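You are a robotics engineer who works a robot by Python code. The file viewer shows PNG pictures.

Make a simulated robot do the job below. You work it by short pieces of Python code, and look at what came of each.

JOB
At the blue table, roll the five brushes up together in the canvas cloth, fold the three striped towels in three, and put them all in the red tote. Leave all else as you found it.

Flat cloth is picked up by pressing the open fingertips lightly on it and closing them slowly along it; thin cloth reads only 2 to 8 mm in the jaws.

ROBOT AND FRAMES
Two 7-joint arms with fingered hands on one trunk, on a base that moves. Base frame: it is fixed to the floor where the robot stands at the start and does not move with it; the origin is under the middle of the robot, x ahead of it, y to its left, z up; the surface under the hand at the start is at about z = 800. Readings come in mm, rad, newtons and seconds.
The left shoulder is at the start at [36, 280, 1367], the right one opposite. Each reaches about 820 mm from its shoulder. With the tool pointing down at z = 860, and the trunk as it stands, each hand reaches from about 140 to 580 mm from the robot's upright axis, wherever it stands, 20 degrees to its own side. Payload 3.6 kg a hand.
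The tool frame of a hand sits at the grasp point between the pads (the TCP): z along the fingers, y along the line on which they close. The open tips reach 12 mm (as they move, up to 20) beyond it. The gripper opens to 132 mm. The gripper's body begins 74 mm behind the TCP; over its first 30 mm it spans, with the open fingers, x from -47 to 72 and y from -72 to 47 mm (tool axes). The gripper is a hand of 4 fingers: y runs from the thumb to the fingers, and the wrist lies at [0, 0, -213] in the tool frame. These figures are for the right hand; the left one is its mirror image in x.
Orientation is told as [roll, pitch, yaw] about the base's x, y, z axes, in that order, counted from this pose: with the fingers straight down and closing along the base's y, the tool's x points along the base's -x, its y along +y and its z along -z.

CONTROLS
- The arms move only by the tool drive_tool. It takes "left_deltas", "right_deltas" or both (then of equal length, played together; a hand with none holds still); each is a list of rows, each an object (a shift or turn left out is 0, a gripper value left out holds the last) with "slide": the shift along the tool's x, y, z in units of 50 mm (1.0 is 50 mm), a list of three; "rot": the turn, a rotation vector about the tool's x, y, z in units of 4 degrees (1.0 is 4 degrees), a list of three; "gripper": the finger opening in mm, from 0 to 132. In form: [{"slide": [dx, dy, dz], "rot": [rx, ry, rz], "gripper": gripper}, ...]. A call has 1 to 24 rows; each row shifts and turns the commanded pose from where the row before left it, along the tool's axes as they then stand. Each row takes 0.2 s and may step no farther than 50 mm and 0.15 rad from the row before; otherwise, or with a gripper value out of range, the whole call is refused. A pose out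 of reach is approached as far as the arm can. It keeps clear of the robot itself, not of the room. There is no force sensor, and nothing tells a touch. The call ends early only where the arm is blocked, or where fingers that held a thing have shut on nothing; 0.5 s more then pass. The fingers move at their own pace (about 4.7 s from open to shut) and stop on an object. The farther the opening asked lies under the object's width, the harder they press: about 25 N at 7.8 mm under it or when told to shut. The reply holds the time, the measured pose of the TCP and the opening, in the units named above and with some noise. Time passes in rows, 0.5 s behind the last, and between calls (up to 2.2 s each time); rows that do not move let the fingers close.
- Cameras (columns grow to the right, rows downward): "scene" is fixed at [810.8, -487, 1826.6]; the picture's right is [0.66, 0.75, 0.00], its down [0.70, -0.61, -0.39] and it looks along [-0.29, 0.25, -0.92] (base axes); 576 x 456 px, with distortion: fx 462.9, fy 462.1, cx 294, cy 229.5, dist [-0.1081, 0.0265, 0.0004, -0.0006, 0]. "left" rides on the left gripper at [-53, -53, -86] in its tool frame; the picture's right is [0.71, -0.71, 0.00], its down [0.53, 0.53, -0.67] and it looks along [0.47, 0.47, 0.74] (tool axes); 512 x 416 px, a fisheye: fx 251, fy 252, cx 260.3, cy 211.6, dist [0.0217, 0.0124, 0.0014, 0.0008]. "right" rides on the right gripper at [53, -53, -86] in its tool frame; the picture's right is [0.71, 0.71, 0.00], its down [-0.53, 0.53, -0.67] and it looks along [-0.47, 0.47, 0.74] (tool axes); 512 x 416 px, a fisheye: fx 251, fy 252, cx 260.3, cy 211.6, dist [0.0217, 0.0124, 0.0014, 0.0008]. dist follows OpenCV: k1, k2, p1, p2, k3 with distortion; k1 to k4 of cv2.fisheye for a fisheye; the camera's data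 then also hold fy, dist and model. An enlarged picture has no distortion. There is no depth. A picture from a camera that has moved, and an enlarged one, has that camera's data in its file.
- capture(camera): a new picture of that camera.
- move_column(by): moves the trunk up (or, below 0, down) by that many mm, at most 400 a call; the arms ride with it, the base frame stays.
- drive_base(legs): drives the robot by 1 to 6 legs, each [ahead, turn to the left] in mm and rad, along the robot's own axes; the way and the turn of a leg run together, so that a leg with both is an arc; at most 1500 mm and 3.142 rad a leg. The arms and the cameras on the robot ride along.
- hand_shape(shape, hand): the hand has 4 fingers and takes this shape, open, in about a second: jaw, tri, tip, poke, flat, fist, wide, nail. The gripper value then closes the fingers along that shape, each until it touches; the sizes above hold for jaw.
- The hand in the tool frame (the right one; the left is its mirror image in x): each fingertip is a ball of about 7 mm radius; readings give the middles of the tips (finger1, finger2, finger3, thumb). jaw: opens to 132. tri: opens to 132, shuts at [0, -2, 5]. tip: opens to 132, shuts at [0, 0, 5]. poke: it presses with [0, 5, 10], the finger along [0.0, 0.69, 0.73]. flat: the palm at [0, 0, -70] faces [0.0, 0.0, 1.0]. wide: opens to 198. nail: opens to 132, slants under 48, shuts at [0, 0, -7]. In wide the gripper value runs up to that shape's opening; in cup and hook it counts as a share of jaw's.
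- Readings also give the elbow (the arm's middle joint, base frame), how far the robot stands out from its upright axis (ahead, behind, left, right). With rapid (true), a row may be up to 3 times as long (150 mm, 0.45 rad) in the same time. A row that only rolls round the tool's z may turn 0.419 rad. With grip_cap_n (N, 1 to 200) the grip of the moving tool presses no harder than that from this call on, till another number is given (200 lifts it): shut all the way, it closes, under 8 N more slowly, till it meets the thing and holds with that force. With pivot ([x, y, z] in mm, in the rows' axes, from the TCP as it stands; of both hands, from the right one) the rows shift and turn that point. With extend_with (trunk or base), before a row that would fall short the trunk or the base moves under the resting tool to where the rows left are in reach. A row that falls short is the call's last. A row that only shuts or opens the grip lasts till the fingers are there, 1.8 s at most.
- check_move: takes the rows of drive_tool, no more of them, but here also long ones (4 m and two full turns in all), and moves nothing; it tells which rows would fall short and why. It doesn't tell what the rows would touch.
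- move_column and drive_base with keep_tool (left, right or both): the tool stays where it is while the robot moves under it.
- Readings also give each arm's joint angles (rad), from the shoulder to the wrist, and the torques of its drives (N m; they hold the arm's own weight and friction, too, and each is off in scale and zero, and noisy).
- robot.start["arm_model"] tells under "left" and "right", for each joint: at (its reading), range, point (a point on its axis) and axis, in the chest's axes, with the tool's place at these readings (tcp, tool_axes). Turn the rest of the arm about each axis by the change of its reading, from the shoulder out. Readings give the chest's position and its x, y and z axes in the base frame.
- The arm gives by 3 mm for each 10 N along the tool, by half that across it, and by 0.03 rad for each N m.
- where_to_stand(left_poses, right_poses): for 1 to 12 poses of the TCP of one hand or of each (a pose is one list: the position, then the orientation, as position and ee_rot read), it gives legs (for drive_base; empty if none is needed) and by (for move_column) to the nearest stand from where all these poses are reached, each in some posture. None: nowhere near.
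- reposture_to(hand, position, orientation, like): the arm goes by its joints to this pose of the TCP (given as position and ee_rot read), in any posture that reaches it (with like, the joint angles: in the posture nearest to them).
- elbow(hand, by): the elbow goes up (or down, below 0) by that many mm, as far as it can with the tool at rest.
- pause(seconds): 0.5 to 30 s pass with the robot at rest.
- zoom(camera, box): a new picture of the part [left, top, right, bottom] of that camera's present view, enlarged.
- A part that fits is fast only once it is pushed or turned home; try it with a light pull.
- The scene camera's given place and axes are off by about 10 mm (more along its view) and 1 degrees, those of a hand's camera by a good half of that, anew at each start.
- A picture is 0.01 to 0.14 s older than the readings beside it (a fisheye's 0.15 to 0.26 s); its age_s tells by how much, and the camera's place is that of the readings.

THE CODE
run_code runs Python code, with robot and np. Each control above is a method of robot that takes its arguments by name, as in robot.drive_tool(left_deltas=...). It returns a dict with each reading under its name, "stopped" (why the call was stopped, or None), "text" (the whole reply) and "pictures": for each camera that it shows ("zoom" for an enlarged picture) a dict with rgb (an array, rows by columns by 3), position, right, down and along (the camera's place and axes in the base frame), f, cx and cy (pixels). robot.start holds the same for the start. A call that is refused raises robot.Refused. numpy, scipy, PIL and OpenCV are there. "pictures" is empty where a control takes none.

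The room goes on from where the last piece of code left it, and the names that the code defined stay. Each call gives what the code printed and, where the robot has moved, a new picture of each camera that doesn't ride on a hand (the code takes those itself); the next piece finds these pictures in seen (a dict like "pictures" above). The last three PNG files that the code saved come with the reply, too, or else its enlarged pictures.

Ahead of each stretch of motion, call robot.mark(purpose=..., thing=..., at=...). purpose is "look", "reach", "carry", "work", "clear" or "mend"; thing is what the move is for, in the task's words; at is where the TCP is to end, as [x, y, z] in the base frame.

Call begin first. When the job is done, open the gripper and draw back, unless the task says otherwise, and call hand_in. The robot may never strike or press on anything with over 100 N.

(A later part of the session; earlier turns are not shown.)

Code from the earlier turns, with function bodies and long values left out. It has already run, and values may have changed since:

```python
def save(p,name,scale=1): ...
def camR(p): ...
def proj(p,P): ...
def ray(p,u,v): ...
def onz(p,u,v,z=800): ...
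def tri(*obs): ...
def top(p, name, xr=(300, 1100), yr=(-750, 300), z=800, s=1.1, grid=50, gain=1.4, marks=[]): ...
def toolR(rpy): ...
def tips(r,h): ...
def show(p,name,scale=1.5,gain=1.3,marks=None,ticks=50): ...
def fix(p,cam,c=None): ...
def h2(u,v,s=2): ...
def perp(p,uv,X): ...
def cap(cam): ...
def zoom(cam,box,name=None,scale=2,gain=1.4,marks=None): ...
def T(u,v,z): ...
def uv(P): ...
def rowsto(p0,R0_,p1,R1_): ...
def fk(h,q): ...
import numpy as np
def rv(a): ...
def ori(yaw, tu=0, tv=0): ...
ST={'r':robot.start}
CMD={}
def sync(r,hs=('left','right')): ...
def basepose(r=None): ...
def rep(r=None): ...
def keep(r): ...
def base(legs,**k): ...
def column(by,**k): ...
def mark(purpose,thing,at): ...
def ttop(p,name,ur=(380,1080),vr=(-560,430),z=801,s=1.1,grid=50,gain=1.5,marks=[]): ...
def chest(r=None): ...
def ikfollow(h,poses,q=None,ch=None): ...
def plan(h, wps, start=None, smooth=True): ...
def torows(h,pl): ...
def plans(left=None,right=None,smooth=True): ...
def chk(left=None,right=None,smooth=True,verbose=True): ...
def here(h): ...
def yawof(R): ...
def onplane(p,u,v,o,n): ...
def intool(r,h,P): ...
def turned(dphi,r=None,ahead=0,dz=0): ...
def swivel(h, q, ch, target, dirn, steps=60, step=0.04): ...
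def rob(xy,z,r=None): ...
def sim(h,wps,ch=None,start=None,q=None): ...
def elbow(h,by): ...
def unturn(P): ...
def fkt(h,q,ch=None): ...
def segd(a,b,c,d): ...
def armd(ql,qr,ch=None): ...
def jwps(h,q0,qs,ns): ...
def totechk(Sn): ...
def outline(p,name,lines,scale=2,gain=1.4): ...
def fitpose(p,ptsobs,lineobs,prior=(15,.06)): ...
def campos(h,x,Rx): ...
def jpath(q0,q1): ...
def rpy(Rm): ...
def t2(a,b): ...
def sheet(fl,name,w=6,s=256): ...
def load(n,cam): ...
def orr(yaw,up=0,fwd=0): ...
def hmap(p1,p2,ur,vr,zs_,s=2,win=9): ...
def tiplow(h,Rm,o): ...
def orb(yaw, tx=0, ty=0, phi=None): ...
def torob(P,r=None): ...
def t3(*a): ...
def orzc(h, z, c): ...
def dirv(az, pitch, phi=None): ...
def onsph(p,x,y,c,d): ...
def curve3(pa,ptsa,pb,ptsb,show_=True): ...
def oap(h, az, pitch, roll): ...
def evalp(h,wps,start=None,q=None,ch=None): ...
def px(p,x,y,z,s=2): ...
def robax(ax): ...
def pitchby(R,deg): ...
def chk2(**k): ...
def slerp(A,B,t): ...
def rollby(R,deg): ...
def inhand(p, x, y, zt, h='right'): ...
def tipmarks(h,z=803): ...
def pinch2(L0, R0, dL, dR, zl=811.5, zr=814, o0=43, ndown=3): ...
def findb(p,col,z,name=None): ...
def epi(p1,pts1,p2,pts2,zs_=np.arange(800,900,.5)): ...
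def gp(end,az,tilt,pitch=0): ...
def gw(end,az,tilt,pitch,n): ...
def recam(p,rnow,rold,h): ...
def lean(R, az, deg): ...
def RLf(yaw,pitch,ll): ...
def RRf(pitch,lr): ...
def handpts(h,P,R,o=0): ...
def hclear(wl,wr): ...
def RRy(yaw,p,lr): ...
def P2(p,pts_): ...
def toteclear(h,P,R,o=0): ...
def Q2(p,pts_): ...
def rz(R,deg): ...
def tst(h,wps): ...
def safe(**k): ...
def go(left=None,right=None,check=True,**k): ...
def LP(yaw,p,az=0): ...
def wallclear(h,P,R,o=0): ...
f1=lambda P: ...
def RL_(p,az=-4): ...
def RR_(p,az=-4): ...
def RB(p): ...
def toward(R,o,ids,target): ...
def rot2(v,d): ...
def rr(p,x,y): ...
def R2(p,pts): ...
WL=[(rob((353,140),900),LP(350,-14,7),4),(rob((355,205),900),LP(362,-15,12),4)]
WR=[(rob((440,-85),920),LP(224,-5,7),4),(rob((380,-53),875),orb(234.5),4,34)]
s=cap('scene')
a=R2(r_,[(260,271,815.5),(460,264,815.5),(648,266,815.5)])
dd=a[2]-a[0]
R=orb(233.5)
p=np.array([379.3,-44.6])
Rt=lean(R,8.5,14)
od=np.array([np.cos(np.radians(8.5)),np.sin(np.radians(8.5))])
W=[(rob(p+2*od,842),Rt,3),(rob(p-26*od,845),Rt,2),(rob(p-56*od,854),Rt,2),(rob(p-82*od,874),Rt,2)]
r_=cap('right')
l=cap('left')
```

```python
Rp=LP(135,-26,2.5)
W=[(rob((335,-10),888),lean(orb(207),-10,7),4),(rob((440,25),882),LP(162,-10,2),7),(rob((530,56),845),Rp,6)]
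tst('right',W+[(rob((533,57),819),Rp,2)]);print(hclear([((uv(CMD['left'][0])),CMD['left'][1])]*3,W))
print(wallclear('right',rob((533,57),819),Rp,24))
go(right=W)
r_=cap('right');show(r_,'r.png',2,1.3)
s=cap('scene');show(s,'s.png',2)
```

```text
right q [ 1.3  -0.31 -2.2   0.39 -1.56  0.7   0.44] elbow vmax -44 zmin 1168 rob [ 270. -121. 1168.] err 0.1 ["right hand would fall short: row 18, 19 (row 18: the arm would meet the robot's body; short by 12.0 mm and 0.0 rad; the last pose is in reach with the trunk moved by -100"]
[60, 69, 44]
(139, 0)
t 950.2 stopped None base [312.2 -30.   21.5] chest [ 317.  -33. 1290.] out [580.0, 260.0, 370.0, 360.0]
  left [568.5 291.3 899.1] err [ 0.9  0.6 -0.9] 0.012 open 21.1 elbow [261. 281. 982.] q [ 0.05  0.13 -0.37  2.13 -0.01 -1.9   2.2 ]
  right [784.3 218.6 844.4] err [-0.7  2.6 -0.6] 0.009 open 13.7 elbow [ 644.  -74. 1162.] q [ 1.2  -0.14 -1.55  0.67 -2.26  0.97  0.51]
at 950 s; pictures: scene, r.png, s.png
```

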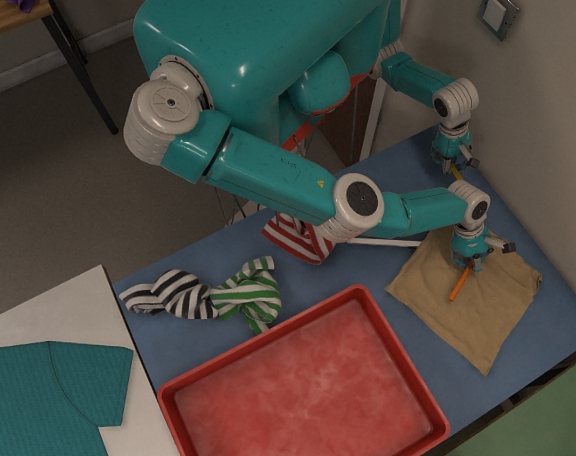

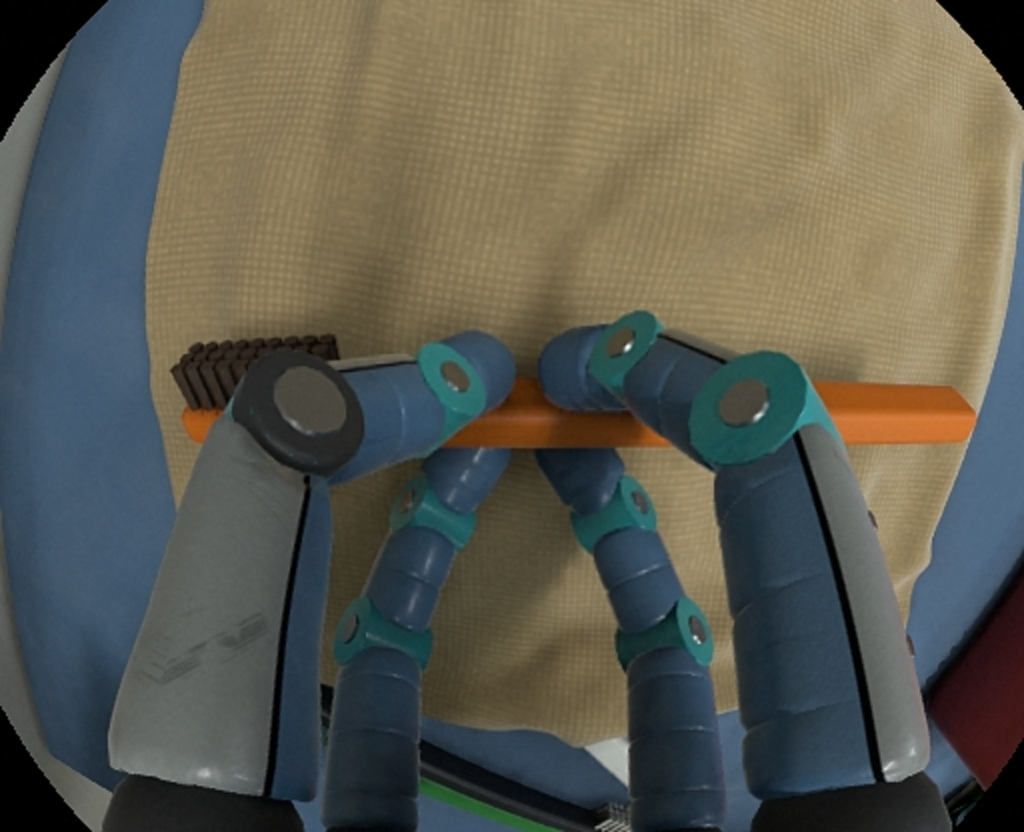

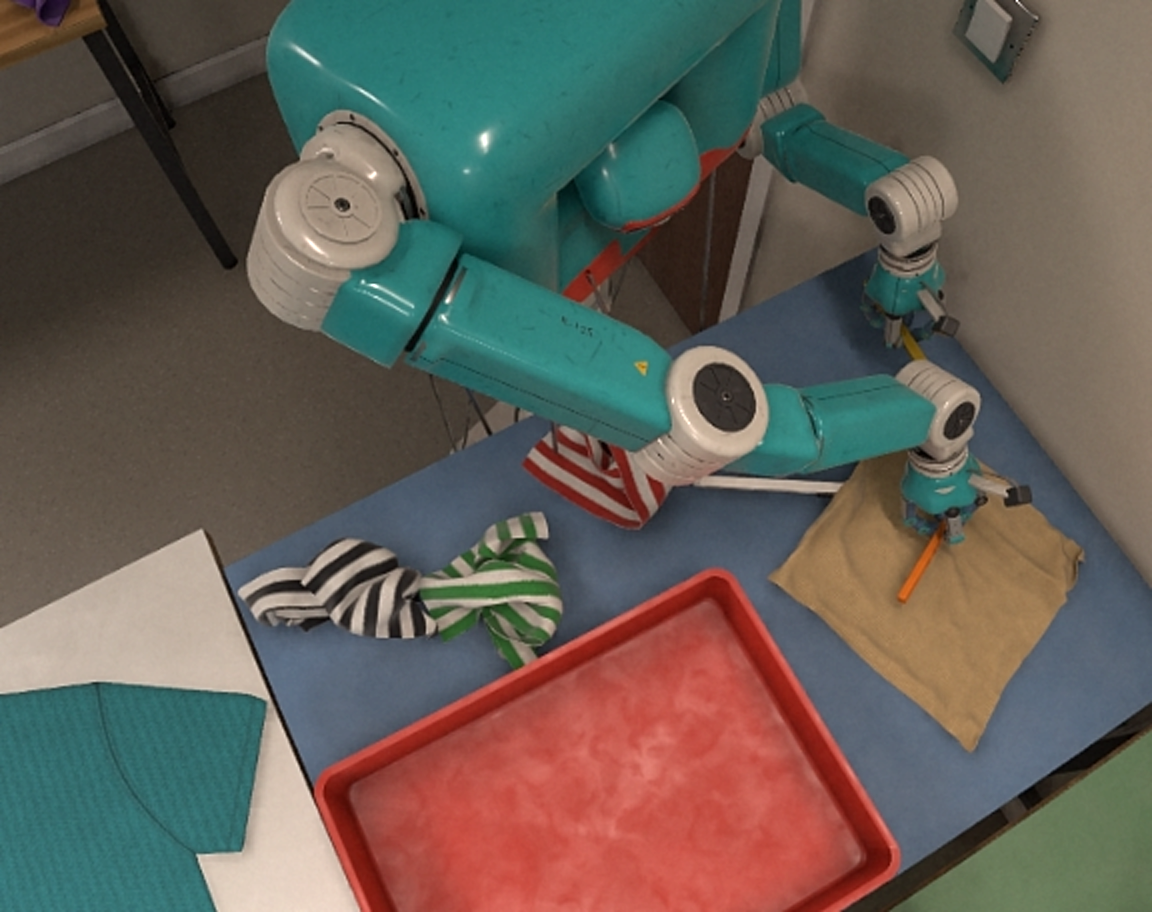

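```python
print('near',R2(r_,[(422,715,803),(530,730,808),(590,745,822),(700,722,803)]),'left',R2(r_,[(147,300,802),(180,70,802),(176,500,802)]),'right',R2(r_,[(1005,300,802),(935,540,802),(908,610,802)]))
print(P2(s,[(769,579,802),(970,751,802)]))
print('brush ends',R2(r_,[(183,425,839),(975,420,839)]))
for x,y,pt in ((518,55,-26),(518,50,-26),(516,50,-24),(518,55,-29)):
    print(x,y,pt);tst('right',[(rob((x,y),821),LP(135,pt,2.5),3)])
```

```text
near [array([400.7,  92. ]), array([401. ,  50.3]), array([409.5,  30. ]), array([395.5, -20.2])] left [array([554.4, 178.1]), array([626.2, 167.5]), array([486.6, 176.8])] right [array([ 574. , -116.6]), array([ 478. , -108.5]), array([ 444.2, -108.6])]
[(410, -113), (699, -130)]
brush ends [array([526.3, 138.5]), array([536.4, -63.6])]
518 55 -26
right q [ 1.15 -0.15 -1.59  0.65 -2.3   0.93  0.53] elbow vmax -77 zmin 1148 rob [ 283. -162. 1148.] err 0.0 ["right hand would fall short: row 1, 2, 3 (row 1: the arm would meet the robot's body; short by 6.0 mm and 0.0 rad; the last pose is in reach with the trunk moved by -100."]
518 50 -26
right q [ 1.15 -0.13 -1.59  0.69 -2.31  0.94  0.55] elbow vmax -79 zmin 1148 rob [ 287. -169. 1148.] err 0.0 ['every row is in reach']
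516 50 -24
right q [ 1.15 -0.14 -1.57  0.67 -2.26  0.94  0.5 ] elbow vmax -79 zmin 1149 rob [ 286. -167. 1149.] err 0.0 ["right hand would fall short: row 3 (row 3: the arm would meet the robot's body; short by 9.0 mm and 0.017 rad; the last pose is in reach with the trunk moved by -100.0 mm"]
518 55 -29
right q [ 1.14 -0.14 -1.63  0.71 -2.37  0.93  0.63] elbow vmax -79 zmin 1147 rob [ 285. -167. 1147.] err 0.0 ["right hand would fall short: row 3 (row 3: the arm would meet the robot's body; short by 9.0 mm and 0.017 rad; the last pose is in reach with the trunk moved by -50.0 mm;"]
at 950 s; pictures: scene
```

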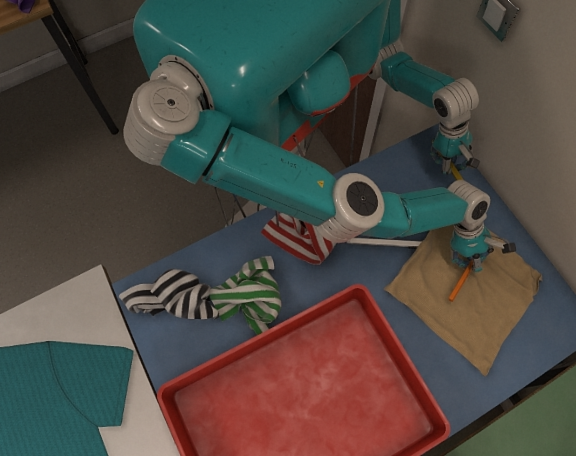

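```python
for x,y,pt,rl in ((514,64,-26,0),(514,64,-26,4),(514,64,-26,-4),(514,60,-26,3),(514,60,-22,4),(514,64,-24,6)):
    Rp=rz(rollby(LP(135,pt,0),rl),2.5)
    o_=chk2(right=[(rob((x,y),821),Rp,3)])
    print(x,y,pt,rl,np.round(torob(T(*rob((x,y),821))-213*Rp[:,2])),[s_[:260] for s_ in o_])
```

```text
514 64 -26 0 [ 421.   60. 1012.] ["right hand would fall short: row 1, 2, 3 (row 1: the arm would meet the robot's body; short by 9.0 mm and 0.0 rad; the last pose is in reach with the trunk moved by -100.0 mm; with extend_with the robot looks for a place from which the rows are in reach)"]
514 64 -26 4 [ 421.   47. 1012.] ['every row is in reach']
514 64 -26 -4 [ 420.   73. 1012.] ["right hand would fall short: row 1, 2, 3 (row 1: the arm would meet the robot's body; short by 10.0 mm and 0.017 rad; the last pose is in reach with the trunk moved by -100.0 mm; with extend_with the robot looks for a place from which the rows are in reach)"]
514 60 -26 3 [ 421.   46. 1012.] ['every row is in reach']
514 60 -22 4 [ 435.   43. 1018.] ['every row is in reach']
514 64 -24 6 [ 428.   40. 1015.] ['every row is in reach']
at 950 s; pictures: scene
```

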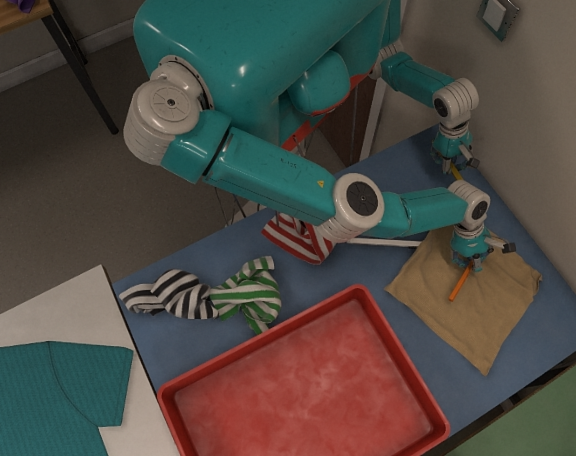

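```python
Rp=rz(rollby(LP(135,-22,0),5),2.5)
mark('carry','orange brush',rob((513,64),821))
go(right=[(rob((515,63),832),Rp,2),(rob((513,64),821),Rp,2)])
mark('clear','orange brush',rob((490,55),870))
go(right=[(None,None,1,26)],check=False)
go(right=[(rob((503,62),846),None,2),(rob((470,50),880),LP(128,-14,2),3)])
r_=cap('right');show(r_,'r.png',2,1.3)
s=cap('scene');show(s,'s.png',2)
```

```text
t 951.7 stopped None base [312.2 -30.   21.5] chest [ 317.  -33. 1290.] out [570.0, 260.0, 370.0, 360.0]
  left [568.4 291.4 899.1] err [ 0.8  0.7 -0.9] 0.012 open 21.1 elbow [261. 281. 982.] q [ 0.05  0.13 -0.37  2.13 -0.01 -1.9   2.2 ]
  right [765.5 219.1 820.4] err [-0.8  1.9 -0.6] 0.008 open 13.9 elbow [ 640.  -81. 1148.] q [ 1.14 -0.13 -1.53  0.66 -2.22  0.89  0.47]
t 953.2 stopped None base [312.2 -30.   21.5] chest [ 317.  -33. 1290.] out [570.0, 260.0, 370.0, 360.0]
  left [568.4 291.4 899.1] err [ 0.8  0.7 -0.9] 0.012 open 21.1 elbow [261. 281. 982.] q [ 0.05  0.13 -0.37  2.13 -0.01 -1.9   2.2 ]
  right [765.6 219.  820.8] err [-0.6  1.8 -0.2] 0.009 open 25.6 elbow [ 641.  -81. 1148.] q [ 1.14 -0.13 -1.53  0.66 -2.22  0.89  0.47]
t 954.7 stopped None base [312.2 -30.   21.5] chest [ 317.  -33. 1289.] out [540.0, 260.0, 370.0, 350.0]
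  left [568.2 291.4 898.9] err [ 0.5  0.7 -1.1] 0.012 open 21.1 elbow [262. 281. 981.] q [ 0.05  0.13 -0.37  2.13 -0.01 -1.91  2.2 ]
  right [730.5 190.2 879.2] err [-0.9  1.7 -0.8] 0.009 open 25.6 elbow [ 683. -104. 1182.] q [ 1.25  0.03 -1.5   1.05 -2.1   1.2   0.7 ]
at 955 s; pictures: scene, r.png, s.png
```

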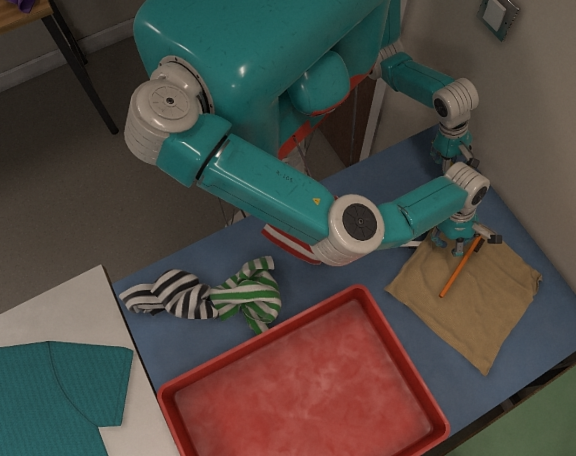

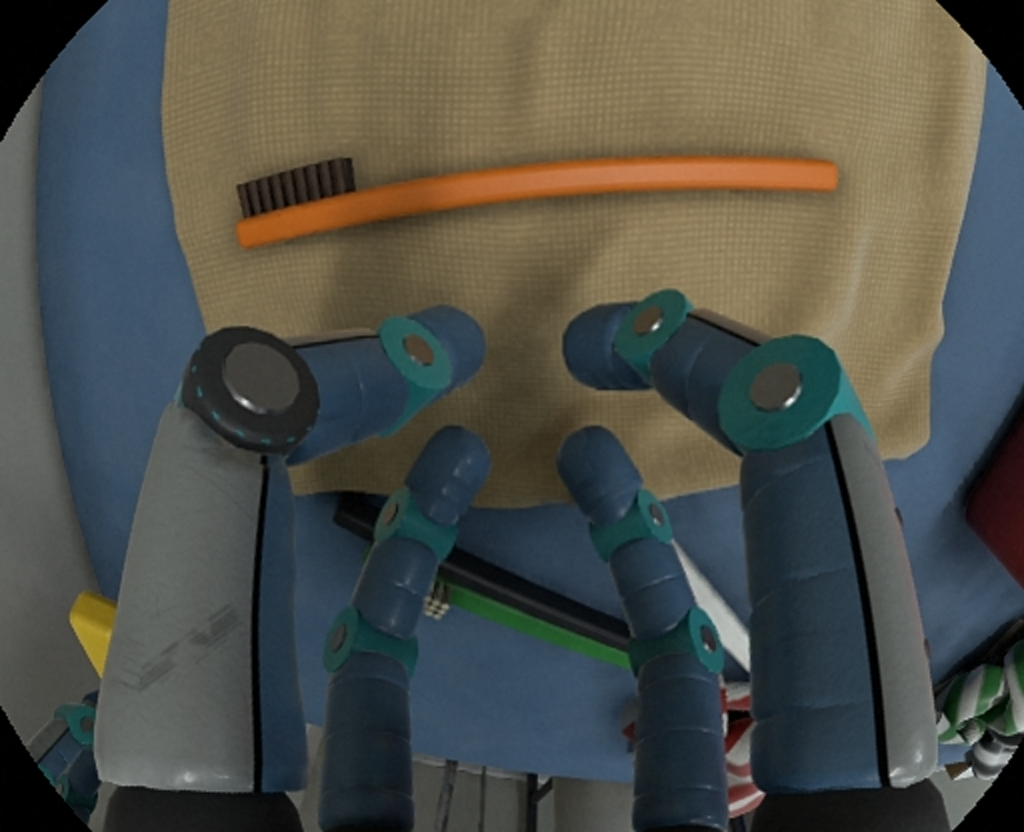

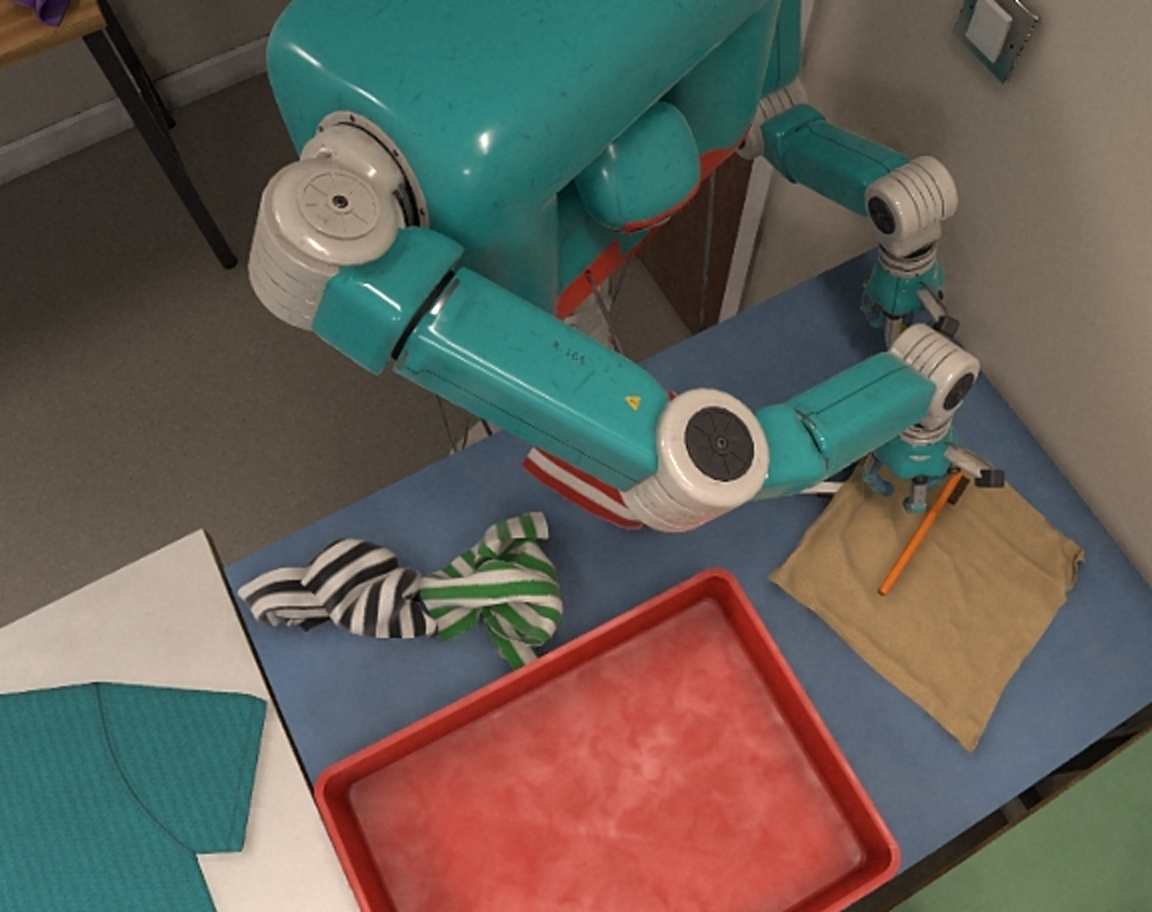

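```python
print('orange',R2(r_,[(240,235,817),(530,180,817),(837,177,817)]),'edges',R2(r_,[(165,140,802),(952,260,802),(928,445,802),(300,494,802),(520,507,802)]))
Rk=orb(99)
W=[(rob((410,50),885),LP(112,-7,1),3),(rob((352,52),868),Rk,3,50)]
print(hclear([((uv(CMD['left'][0])),CMD['left'][1])]*2,W));tst('right',W+[(rob((335,65),821),Rk,3)])
mark('reach','black brush',rob((349,55),815))
go(right=W)
r_=cap('right');show(r_,'r.png',2,1.5,marks=tipmarks('right',810))
```

```text
orange [array([511.4, 140.4]), array([514. ,  48.3]), array([515.8, -46.5])] edges [array([552.1, 174.7]), array([ 489.6, -116.1]), array([ 404.8, -128.2]), array([402.2, 156.3]), array([391.5,  61.9])]
[39, 33]
right q [ 1.03 -0.03 -1.49  1.19 -2.11  1.31  1.32] elbow vmax -111 zmin 1123 rob [ 285. -206. 1123.] err 0.0 ['every row is in reach']
t 956.4 stopped None base [312.2 -30.   21.5] chest [ 317.  -33. 1289.] out [430.0, 260.0, 370.0, 350.0]
  left [568.4 291.4 899.1] err [ 0.8  0.7 -0.9] 0.012 open 21.1 elbow [262. 281. 981.] q [ 0.05  0.13 -0.37  2.13 -0.01 -1.91  2.2 ]
  right [619.6 149.9 867.9] err [-1.3  2.8 -0.1] 0.010 open 48.2 elbow [ 678. -126. 1147.] q [ 1.11  0.05 -1.43  1.32 -2.05  1.39  1.35]
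at 956 s; pictures: scene, r.png
```

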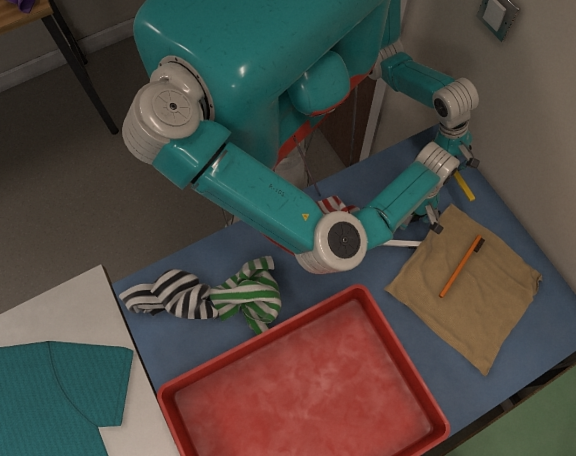

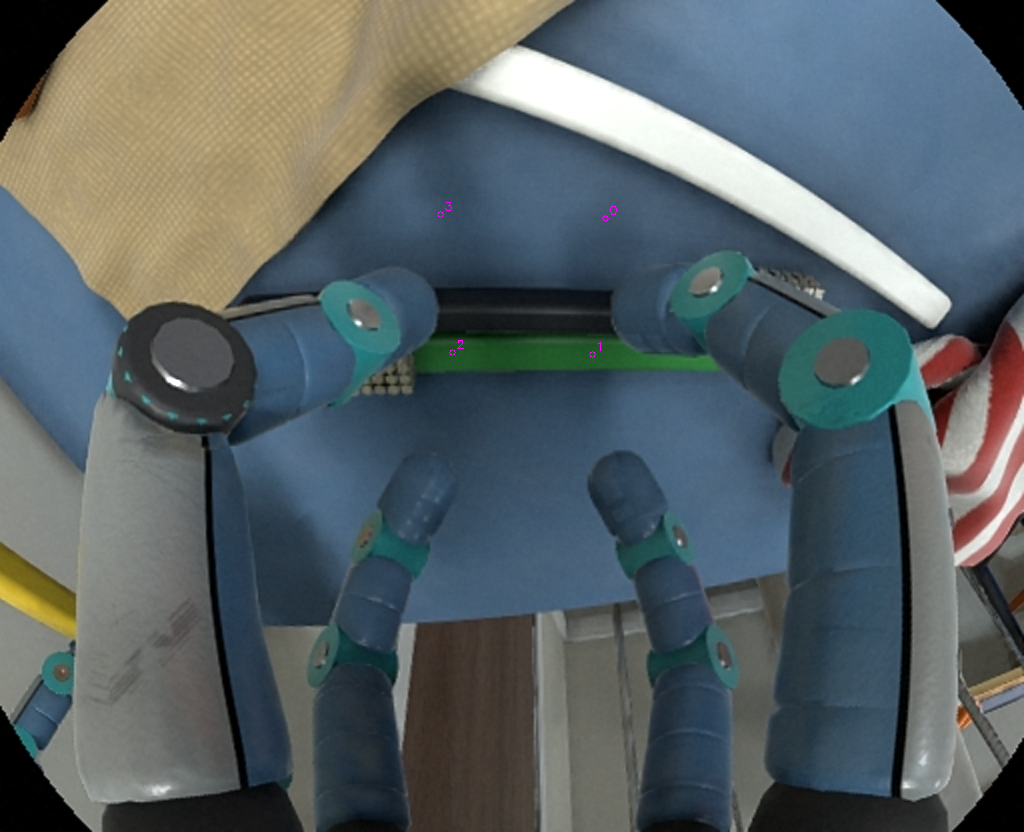

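```python
zr1=zoom('right',[190,110,330,230],'z1.png',2,2.2)
nk=np.array([np.cos(np.radians(-36)),np.sin(np.radians(-36))]);ak=np.array([-nk[1],nk[0]])
t0=torob(np.array(ST['r']['right_position']))[:2];print(t0,torob(CMD['right'][0]))
def SA(p,pts): return [(round(float((q-t0)@nk),1),round(float((q-t0)@ak),1)) for q in R2(p,pts)]
print('K far bottom',SA(r_,[(450,289,801),(600,292,801)]),'K near top',SA(r_,[(450,331,815.5),(600,334,815.5)]))
print('G near top',SA(r_,[(430,372,810),(530,369,810),(700,370,810)]),'G bristle end',SA(r_,[(413,380,823)]),'K head end',SA(r_,[(822,292,814)]))
print('W',SA(r_,[(600,140,818),(700,190,815),(820,262,812)]))
print([ (round(float((torob(t)[:2]-t0)@nk),1),round(float((torob(t)[:2]-t0)@ak),1)) for t in tips(ST['r'],'right')])
```

```text
[351.84   55.026] [352.  52. 868.]
K far bottom [(-4.4, 22.5), (-5.6, -23.4)] K near top [(-10.6, 21.3), (-11.7, -22.0)]
G near top [(-29.1, 30.0), (-28.3, -1.9), (-28.1, -58.0)] G bristle end [(-22.3, 32.5)] K head end [(5.6, -90.9)]
W [(43.8, -17.3), (32.5, -44.4), (14.6, -88.1)]
[(21.4, -21.4), (-22.6, -21.1), (-21.5, 22.2), (22.6, 22.3)]
at 956 s; pictures: z1.png
```

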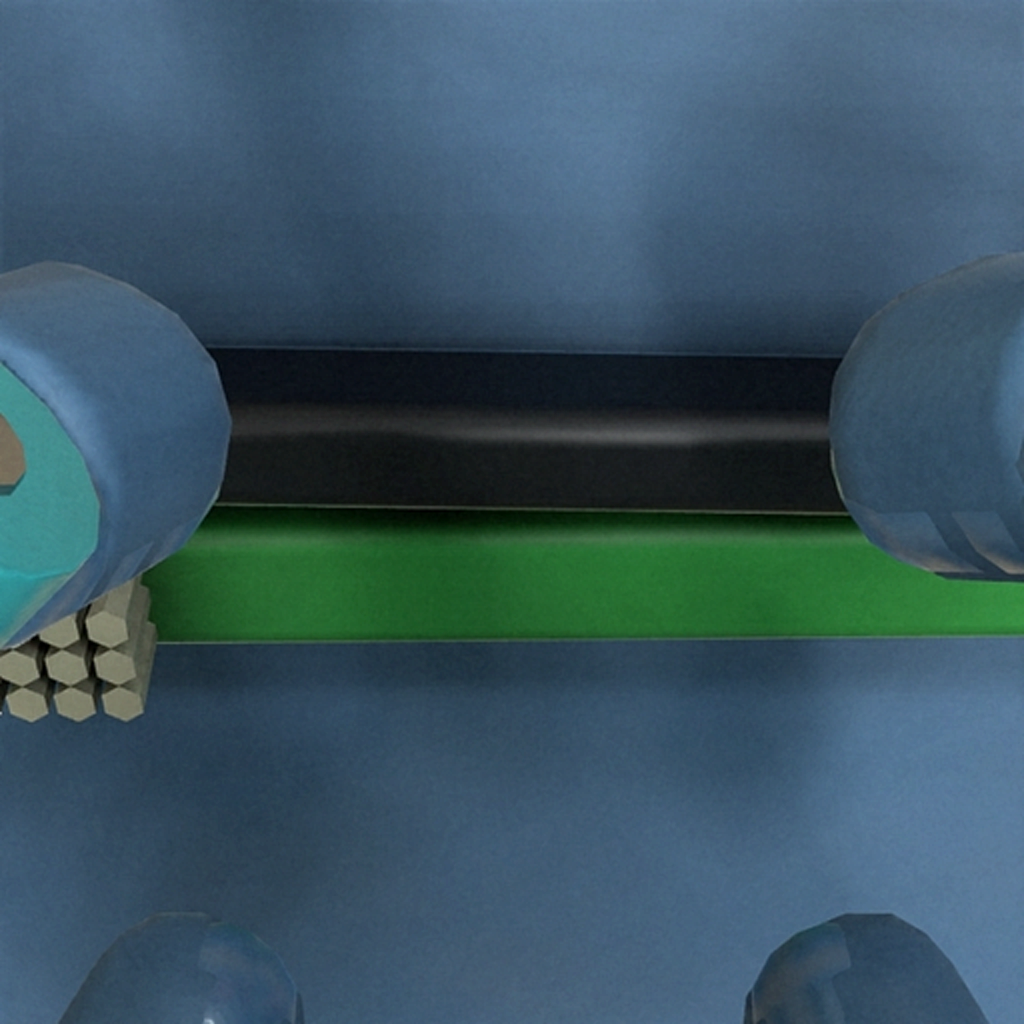

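```python
c0=torob(CMD['right'][0])[:2].copy()
def SP(s_,a_): return c0+s_*nk+a_*ak
mark('reach','black brush (draw the green one aside first)',rob(SP(-8,-7),815))
go(right=[(rob(SP(-1.5,-7),836),Rk,2,46),(rob(SP(-1.5,-7),822.3),Rk,2)])
go(right=[(rob(SP(-20,-6),822.3),Rk,4,58)])
go(right=[(rob(SP(-19,-6),829),Rk,1),(rob(SP(-8,-7),830),Rk,6,25)],smooth=False)
zr1=zoom('right',[150,90,370,270],'z1.png',1.6,2.0)
```

```text
t 957.7 stopped None base [312.2 -30.   21.5] chest [ 317.  -33. 1289.] out [430.0, 260.0, 370.0, 350.0]
  left [568.2 291.1 899.2] err [ 0.6  0.4 -0.8] 0.012 open 21.1 elbow [262. 281. 981.] q [ 0.05  0.13 -0.37  2.13 -0.01 -1.91  2.2 ]
  right [616.  144.8 824.9] err [-1.6  4.1  2.6] 0.009 open 45.2 elbow [ 665. -127. 1128.] q [ 1.04  0.02 -1.48  1.23 -2.1   1.31  1.31]
t 959.0 stopped None base [312.2 -30.   21.5] chest [ 317.  -33. 1289.] out [420.0, 260.0, 370.0, 350.0]
  left [568.5 291.3 899.2] err [ 0.9  0.6 -0.8] 0.012 open 21.1 elbow [262. 281. 981.] q [ 0.05  0.13 -0.37  2.13 -0.01 -1.91  2.2 ]
  right [598.5 149.5 821.9] err [-1.5  3.1 -0.4] 0.007 open 57.4 elbow [ 657. -121. 1124.] q [ 1.04 -0.01 -1.5   1.23 -2.11  1.31  1.35]
t 960.9 stopped None base [312.2 -30.   21.5] chest [ 317.  -33. 1289.] out [420.0, 260.0, 370.0, 350.0]
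  left [568.4 291.4 899.1] err [ 0.8  0.7 -0.9] 0.012 open 21.1 elbow [262. 281. 981.] q [ 0.05  0.13 -0.37  2.13 -0.01 -1.91  2.2 ]
  right [610.3 145.4 830.1] err [-1.   3.   0.1] 0.009 open 24.8 elbow [ 666. -127. 1129.] q [ 1.05  0.02 -1.48  1.25 -2.1   1.32  1.34]
at 961 s; pictures: scene, z1.png
```

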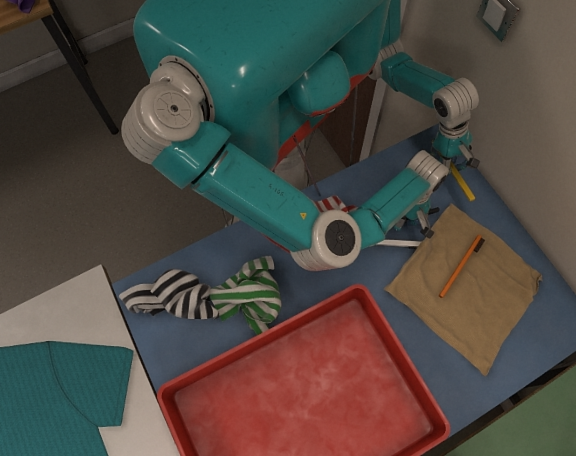

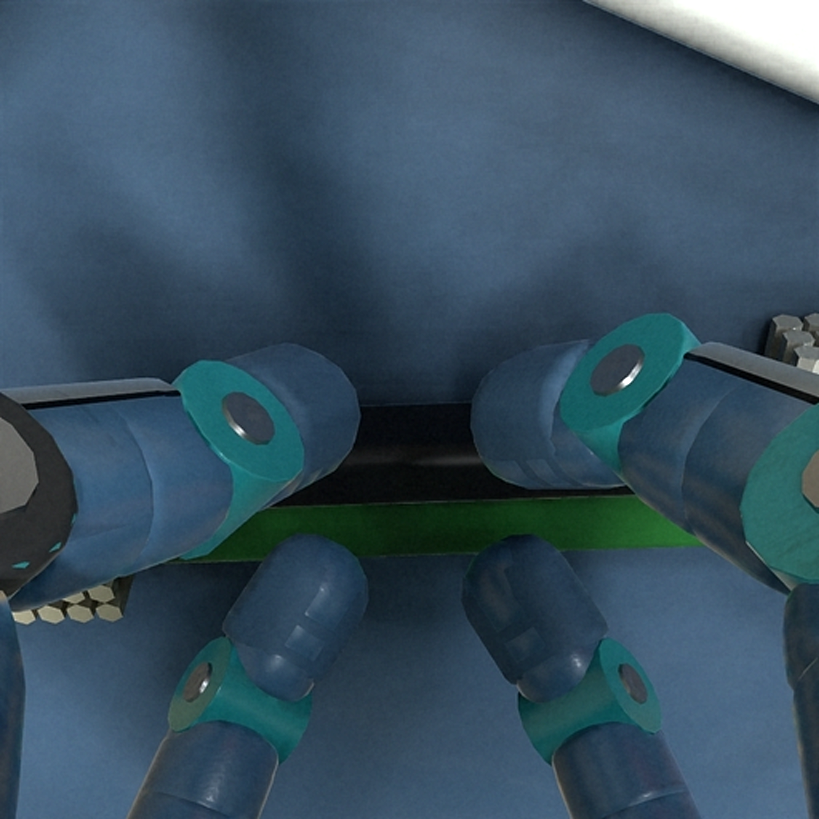

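```python
def SA2(p,pts,sc): return SA(p,[(x*2/sc,y*2/sc,z) for x,y,z in pts])
print('K far bottom',SA2(zr1,[(410,404,801)],1.6),'K near top',SA2(zr1,[(300,506,815.5),(410,502,815.5),(600,495,815.5)],1.6))
print('G near top',SA2(zr1,[(200,561,810),(410,555,810),(660,547,810)],1.6),'G bristle end',SA2(zr1,[(120,612,823)],1.6))
print([ (round(float((torob(t)[:2]-t0)@nk),1),round(float((torob(t)[:2]-t0)@ak),1)) for t in tips(ST['r'],'right')])
l=cap('left');show(l,'l.png',2,1.5)
r_=cap('right');show(r_,'r.png',2,1.5)
```

```text
K far bottom [(-8.0, -5.2)] K near top [(-15.0, 9.8), (-14.3, -5.2), (-13.1, -31.0)]
G near top [(-30.9, 27.3), (-29.7, -5.3), (-28.0, -43.6)] G bristle end [(-28.3, 35.8)]
[(5.6, -20.3), (-21.5, -19.9), (-21.5, 7.1), (6.5, 6.9)]
at 961 s; pictures: l.png, r.png
```

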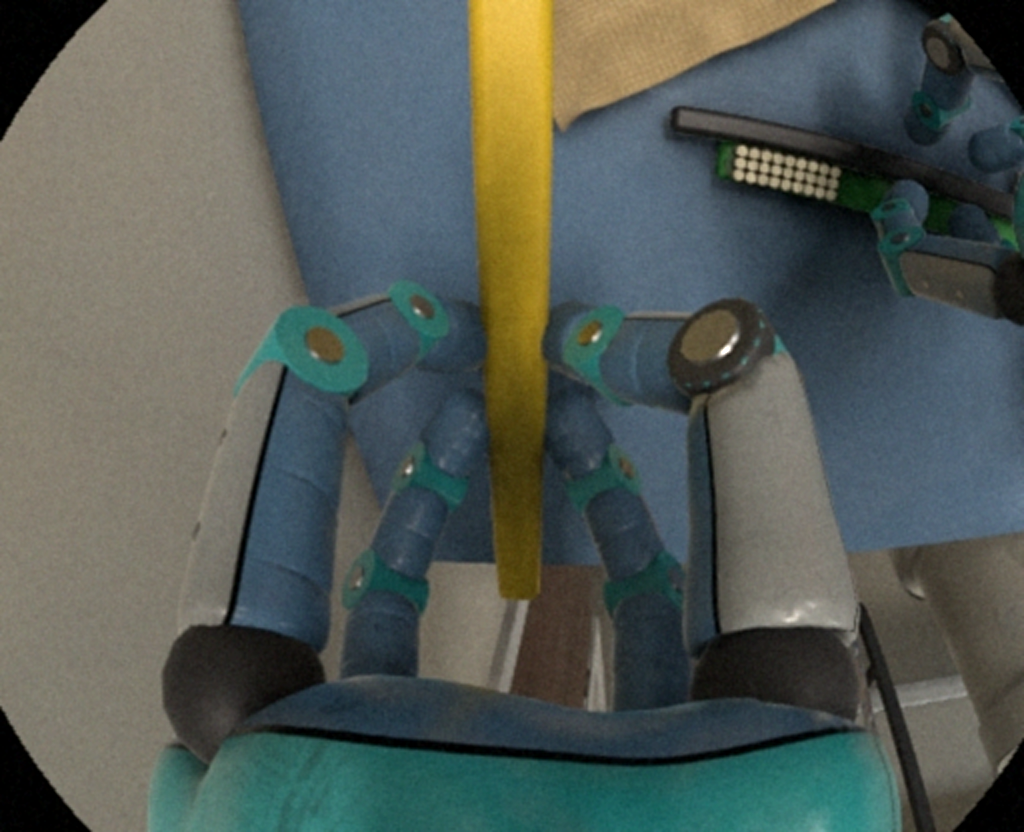

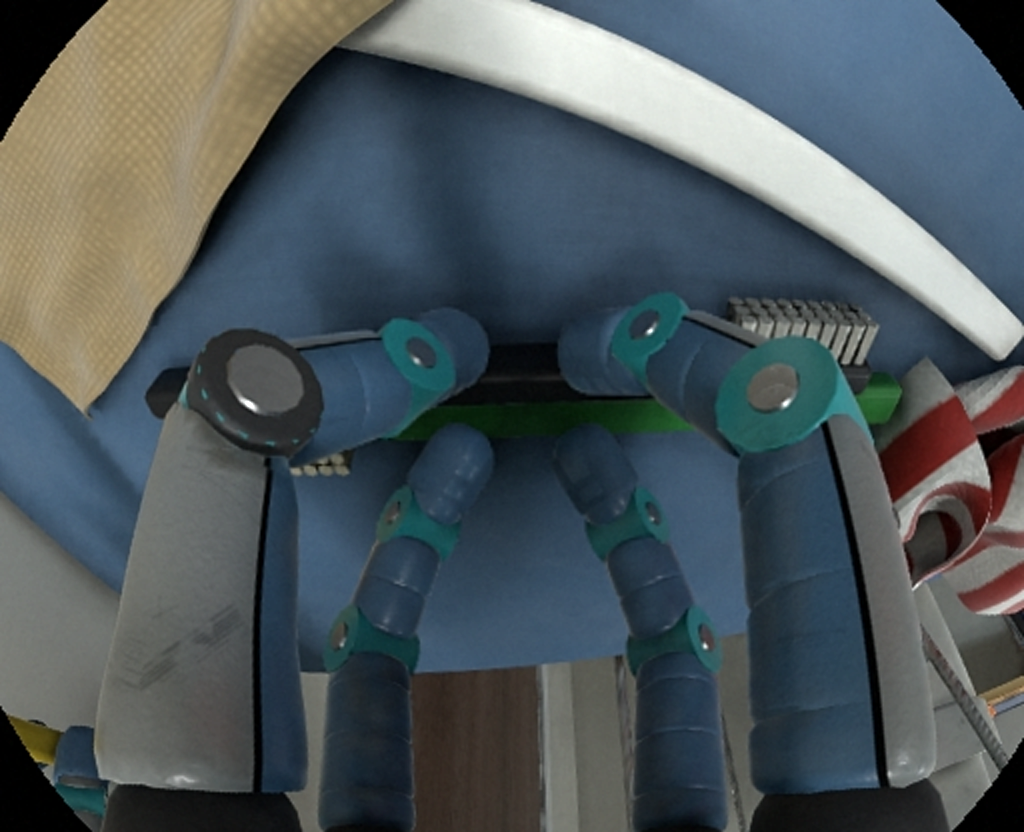

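```python
Rk=orb(101)
mark('reach','black brush',rob(SP(8,-7),816))
go(right=[(rob(SP(-9,-7),826.2),Rk,1),(rob(SP(9,-7),826.2),Rk,3)],smooth=False)
zr1=zoom('right',[150,90,370,270],'z1.png',1.6,2.0)
l=cap('left');show(l,'l.png',2,1.5)
```

```text
t 962.2 stopped None base [312.2 -30.   21.5] chest [ 317.  -33. 1289.] out [440.0, 260.0, 370.0, 350.0]
  left [568.4 291.3 899.1] err [ 0.8  0.6 -0.9] 0.012 open 21.1 elbow [262. 281. 981.] q [ 0.05  0.13 -0.37  2.13 -0.01 -1.91  2.2 ]
  right [627.  141.7 826.4] err [-0.8  3.6  0.2] 0.009 open 24.8 elbow [ 670. -131. 1131.] q [ 1.06  0.04 -1.48  1.23 -2.08  1.3   1.26]
at 962 s; pictures: scene, z1.png, l.png
```

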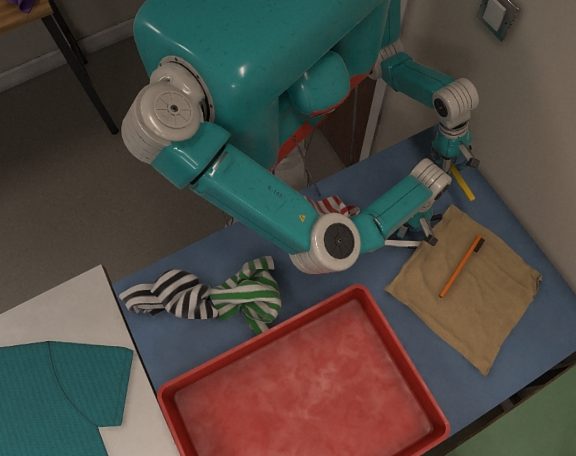

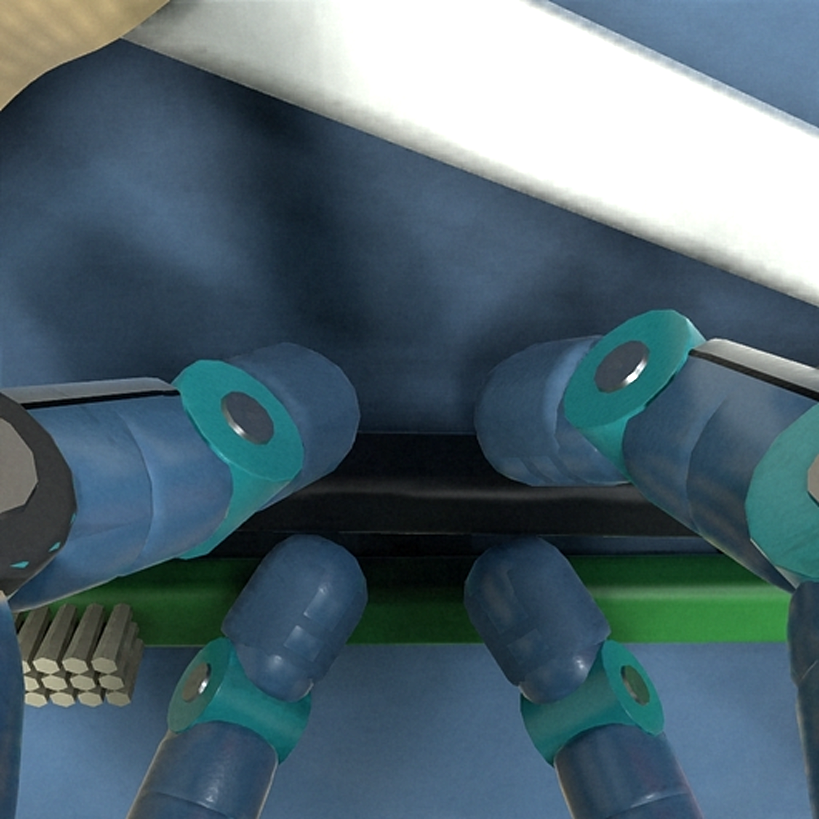

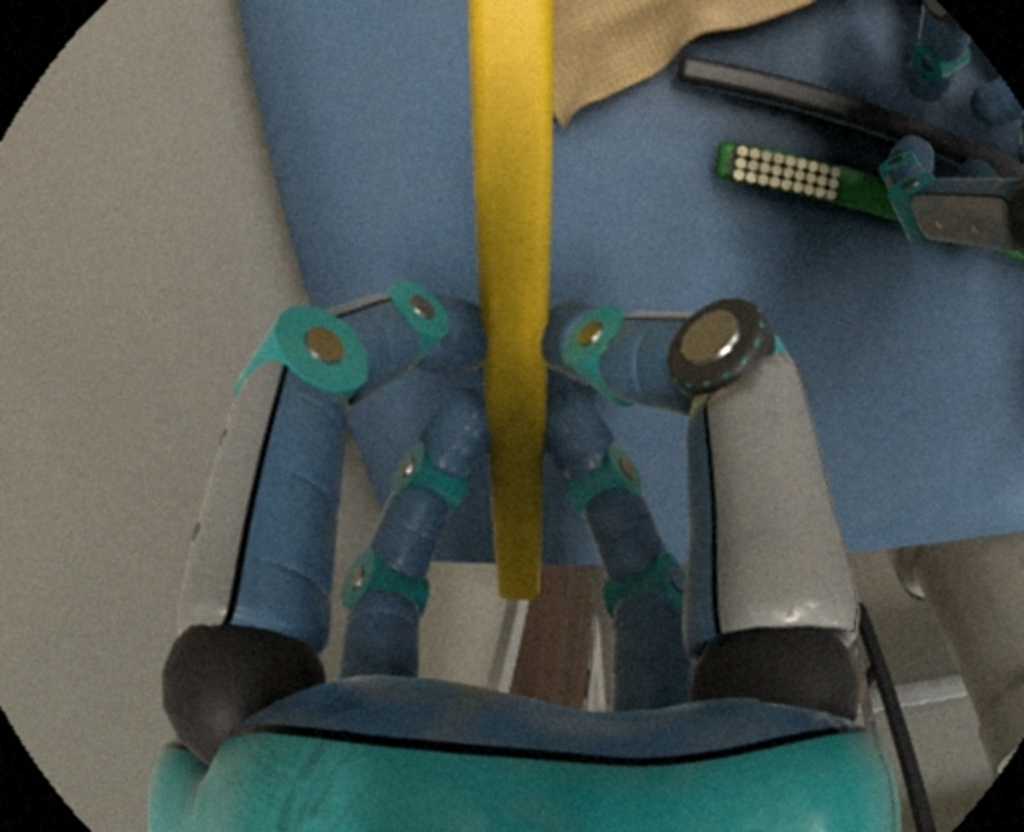

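```python
go(right=[(rob(SP(8,-7),816.5),Rk,2)])
go(right=[(None,None,1,0)],grip_cap_n=9,check=False)
Rp=LP(135,-9,1.4)
W=[(rob(SP(4,-10),850),Rk,3),(rob((420,10),868),LP(120,-5,1),4),(rob((483,-12),840),Rp,4)]
tst('right',W+[(rob((484,-12),818),Rp,2)])
mark('carry','black brush',rob((484,-12),818))
go(right=W)
r_=cap('right');show(r_,'r.png',2,1.5)
s=cap('scene');show(s,'s.png',2)
```

```text
t 963.2 stopped None base [312.2 -30.   21.5] chest [ 317.  -33. 1289.] out [440.0, 260.0, 370.0, 350.0]
  left [568.4 291.3 899.1] err [ 0.8  0.6 -0.9] 0.012 open 21.2 elbow [262. 281. 981.] q [ 0.05  0.13 -0.37  2.13 -0.01 -1.91  2.2 ]
  right [625.8 141.4 816.5] err [-1.  3.  0.] 0.009 open 24.8 elbow [ 666. -130. 1127.] q [ 1.04  0.03 -1.49  1.2  -2.09  1.28  1.25]
t 964.7 stopped None base [312.2 -30.   21.5] chest [ 317.  -33. 1289.] out [440.0, 260.0, 370.0, 350.0]
  left [568.4 291.3 899.1] err [ 0.8  0.6 -0.9] 0.012 open 21.2 elbow [262. 281. 981.] q [ 0.05  0.13 -0.37  2.13 -0.01 -1.91  2.2 ]
  right [625.8 141.4 816.4] err [-1.   3.  -0.1] 0.009 open 14.6 elbow [ 666. -130. 1126.] q [ 1.04  0.03 -1.49  1.2  -2.09  1.28  1.25]
right q [ 1.14  0.09 -1.53  0.92 -2.02  1.08  0.37] elbow vmax -133 zmin 1131 rob [ 311. -233. 1154.] err 0.0 ['every row is in reach']
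t 967.4 stopped None base [312.2 -30.   21.5] chest [ 317.  -33. 1289.] out [570.0, 260.0, 370.0, 350.0]
  left [568.4 291.4 899.1] err [ 0.8  0.7 -0.9] 0.012 open 21.2 elbow [262. 281. 981.] q [ 0.05  0.13 -0.37  2.13 -0.01 -1.91  2.2 ]
  right [765.1 137.2 839.7] err [-1.1  1.7 -0.3] 0.009 open 13.7 elbow [ 698. -139. 1167.] q [ 1.18  0.13 -1.52  1.02 -2.    1.13  0.43]
at 967 s; pictures: scene, r.png, s.png
```

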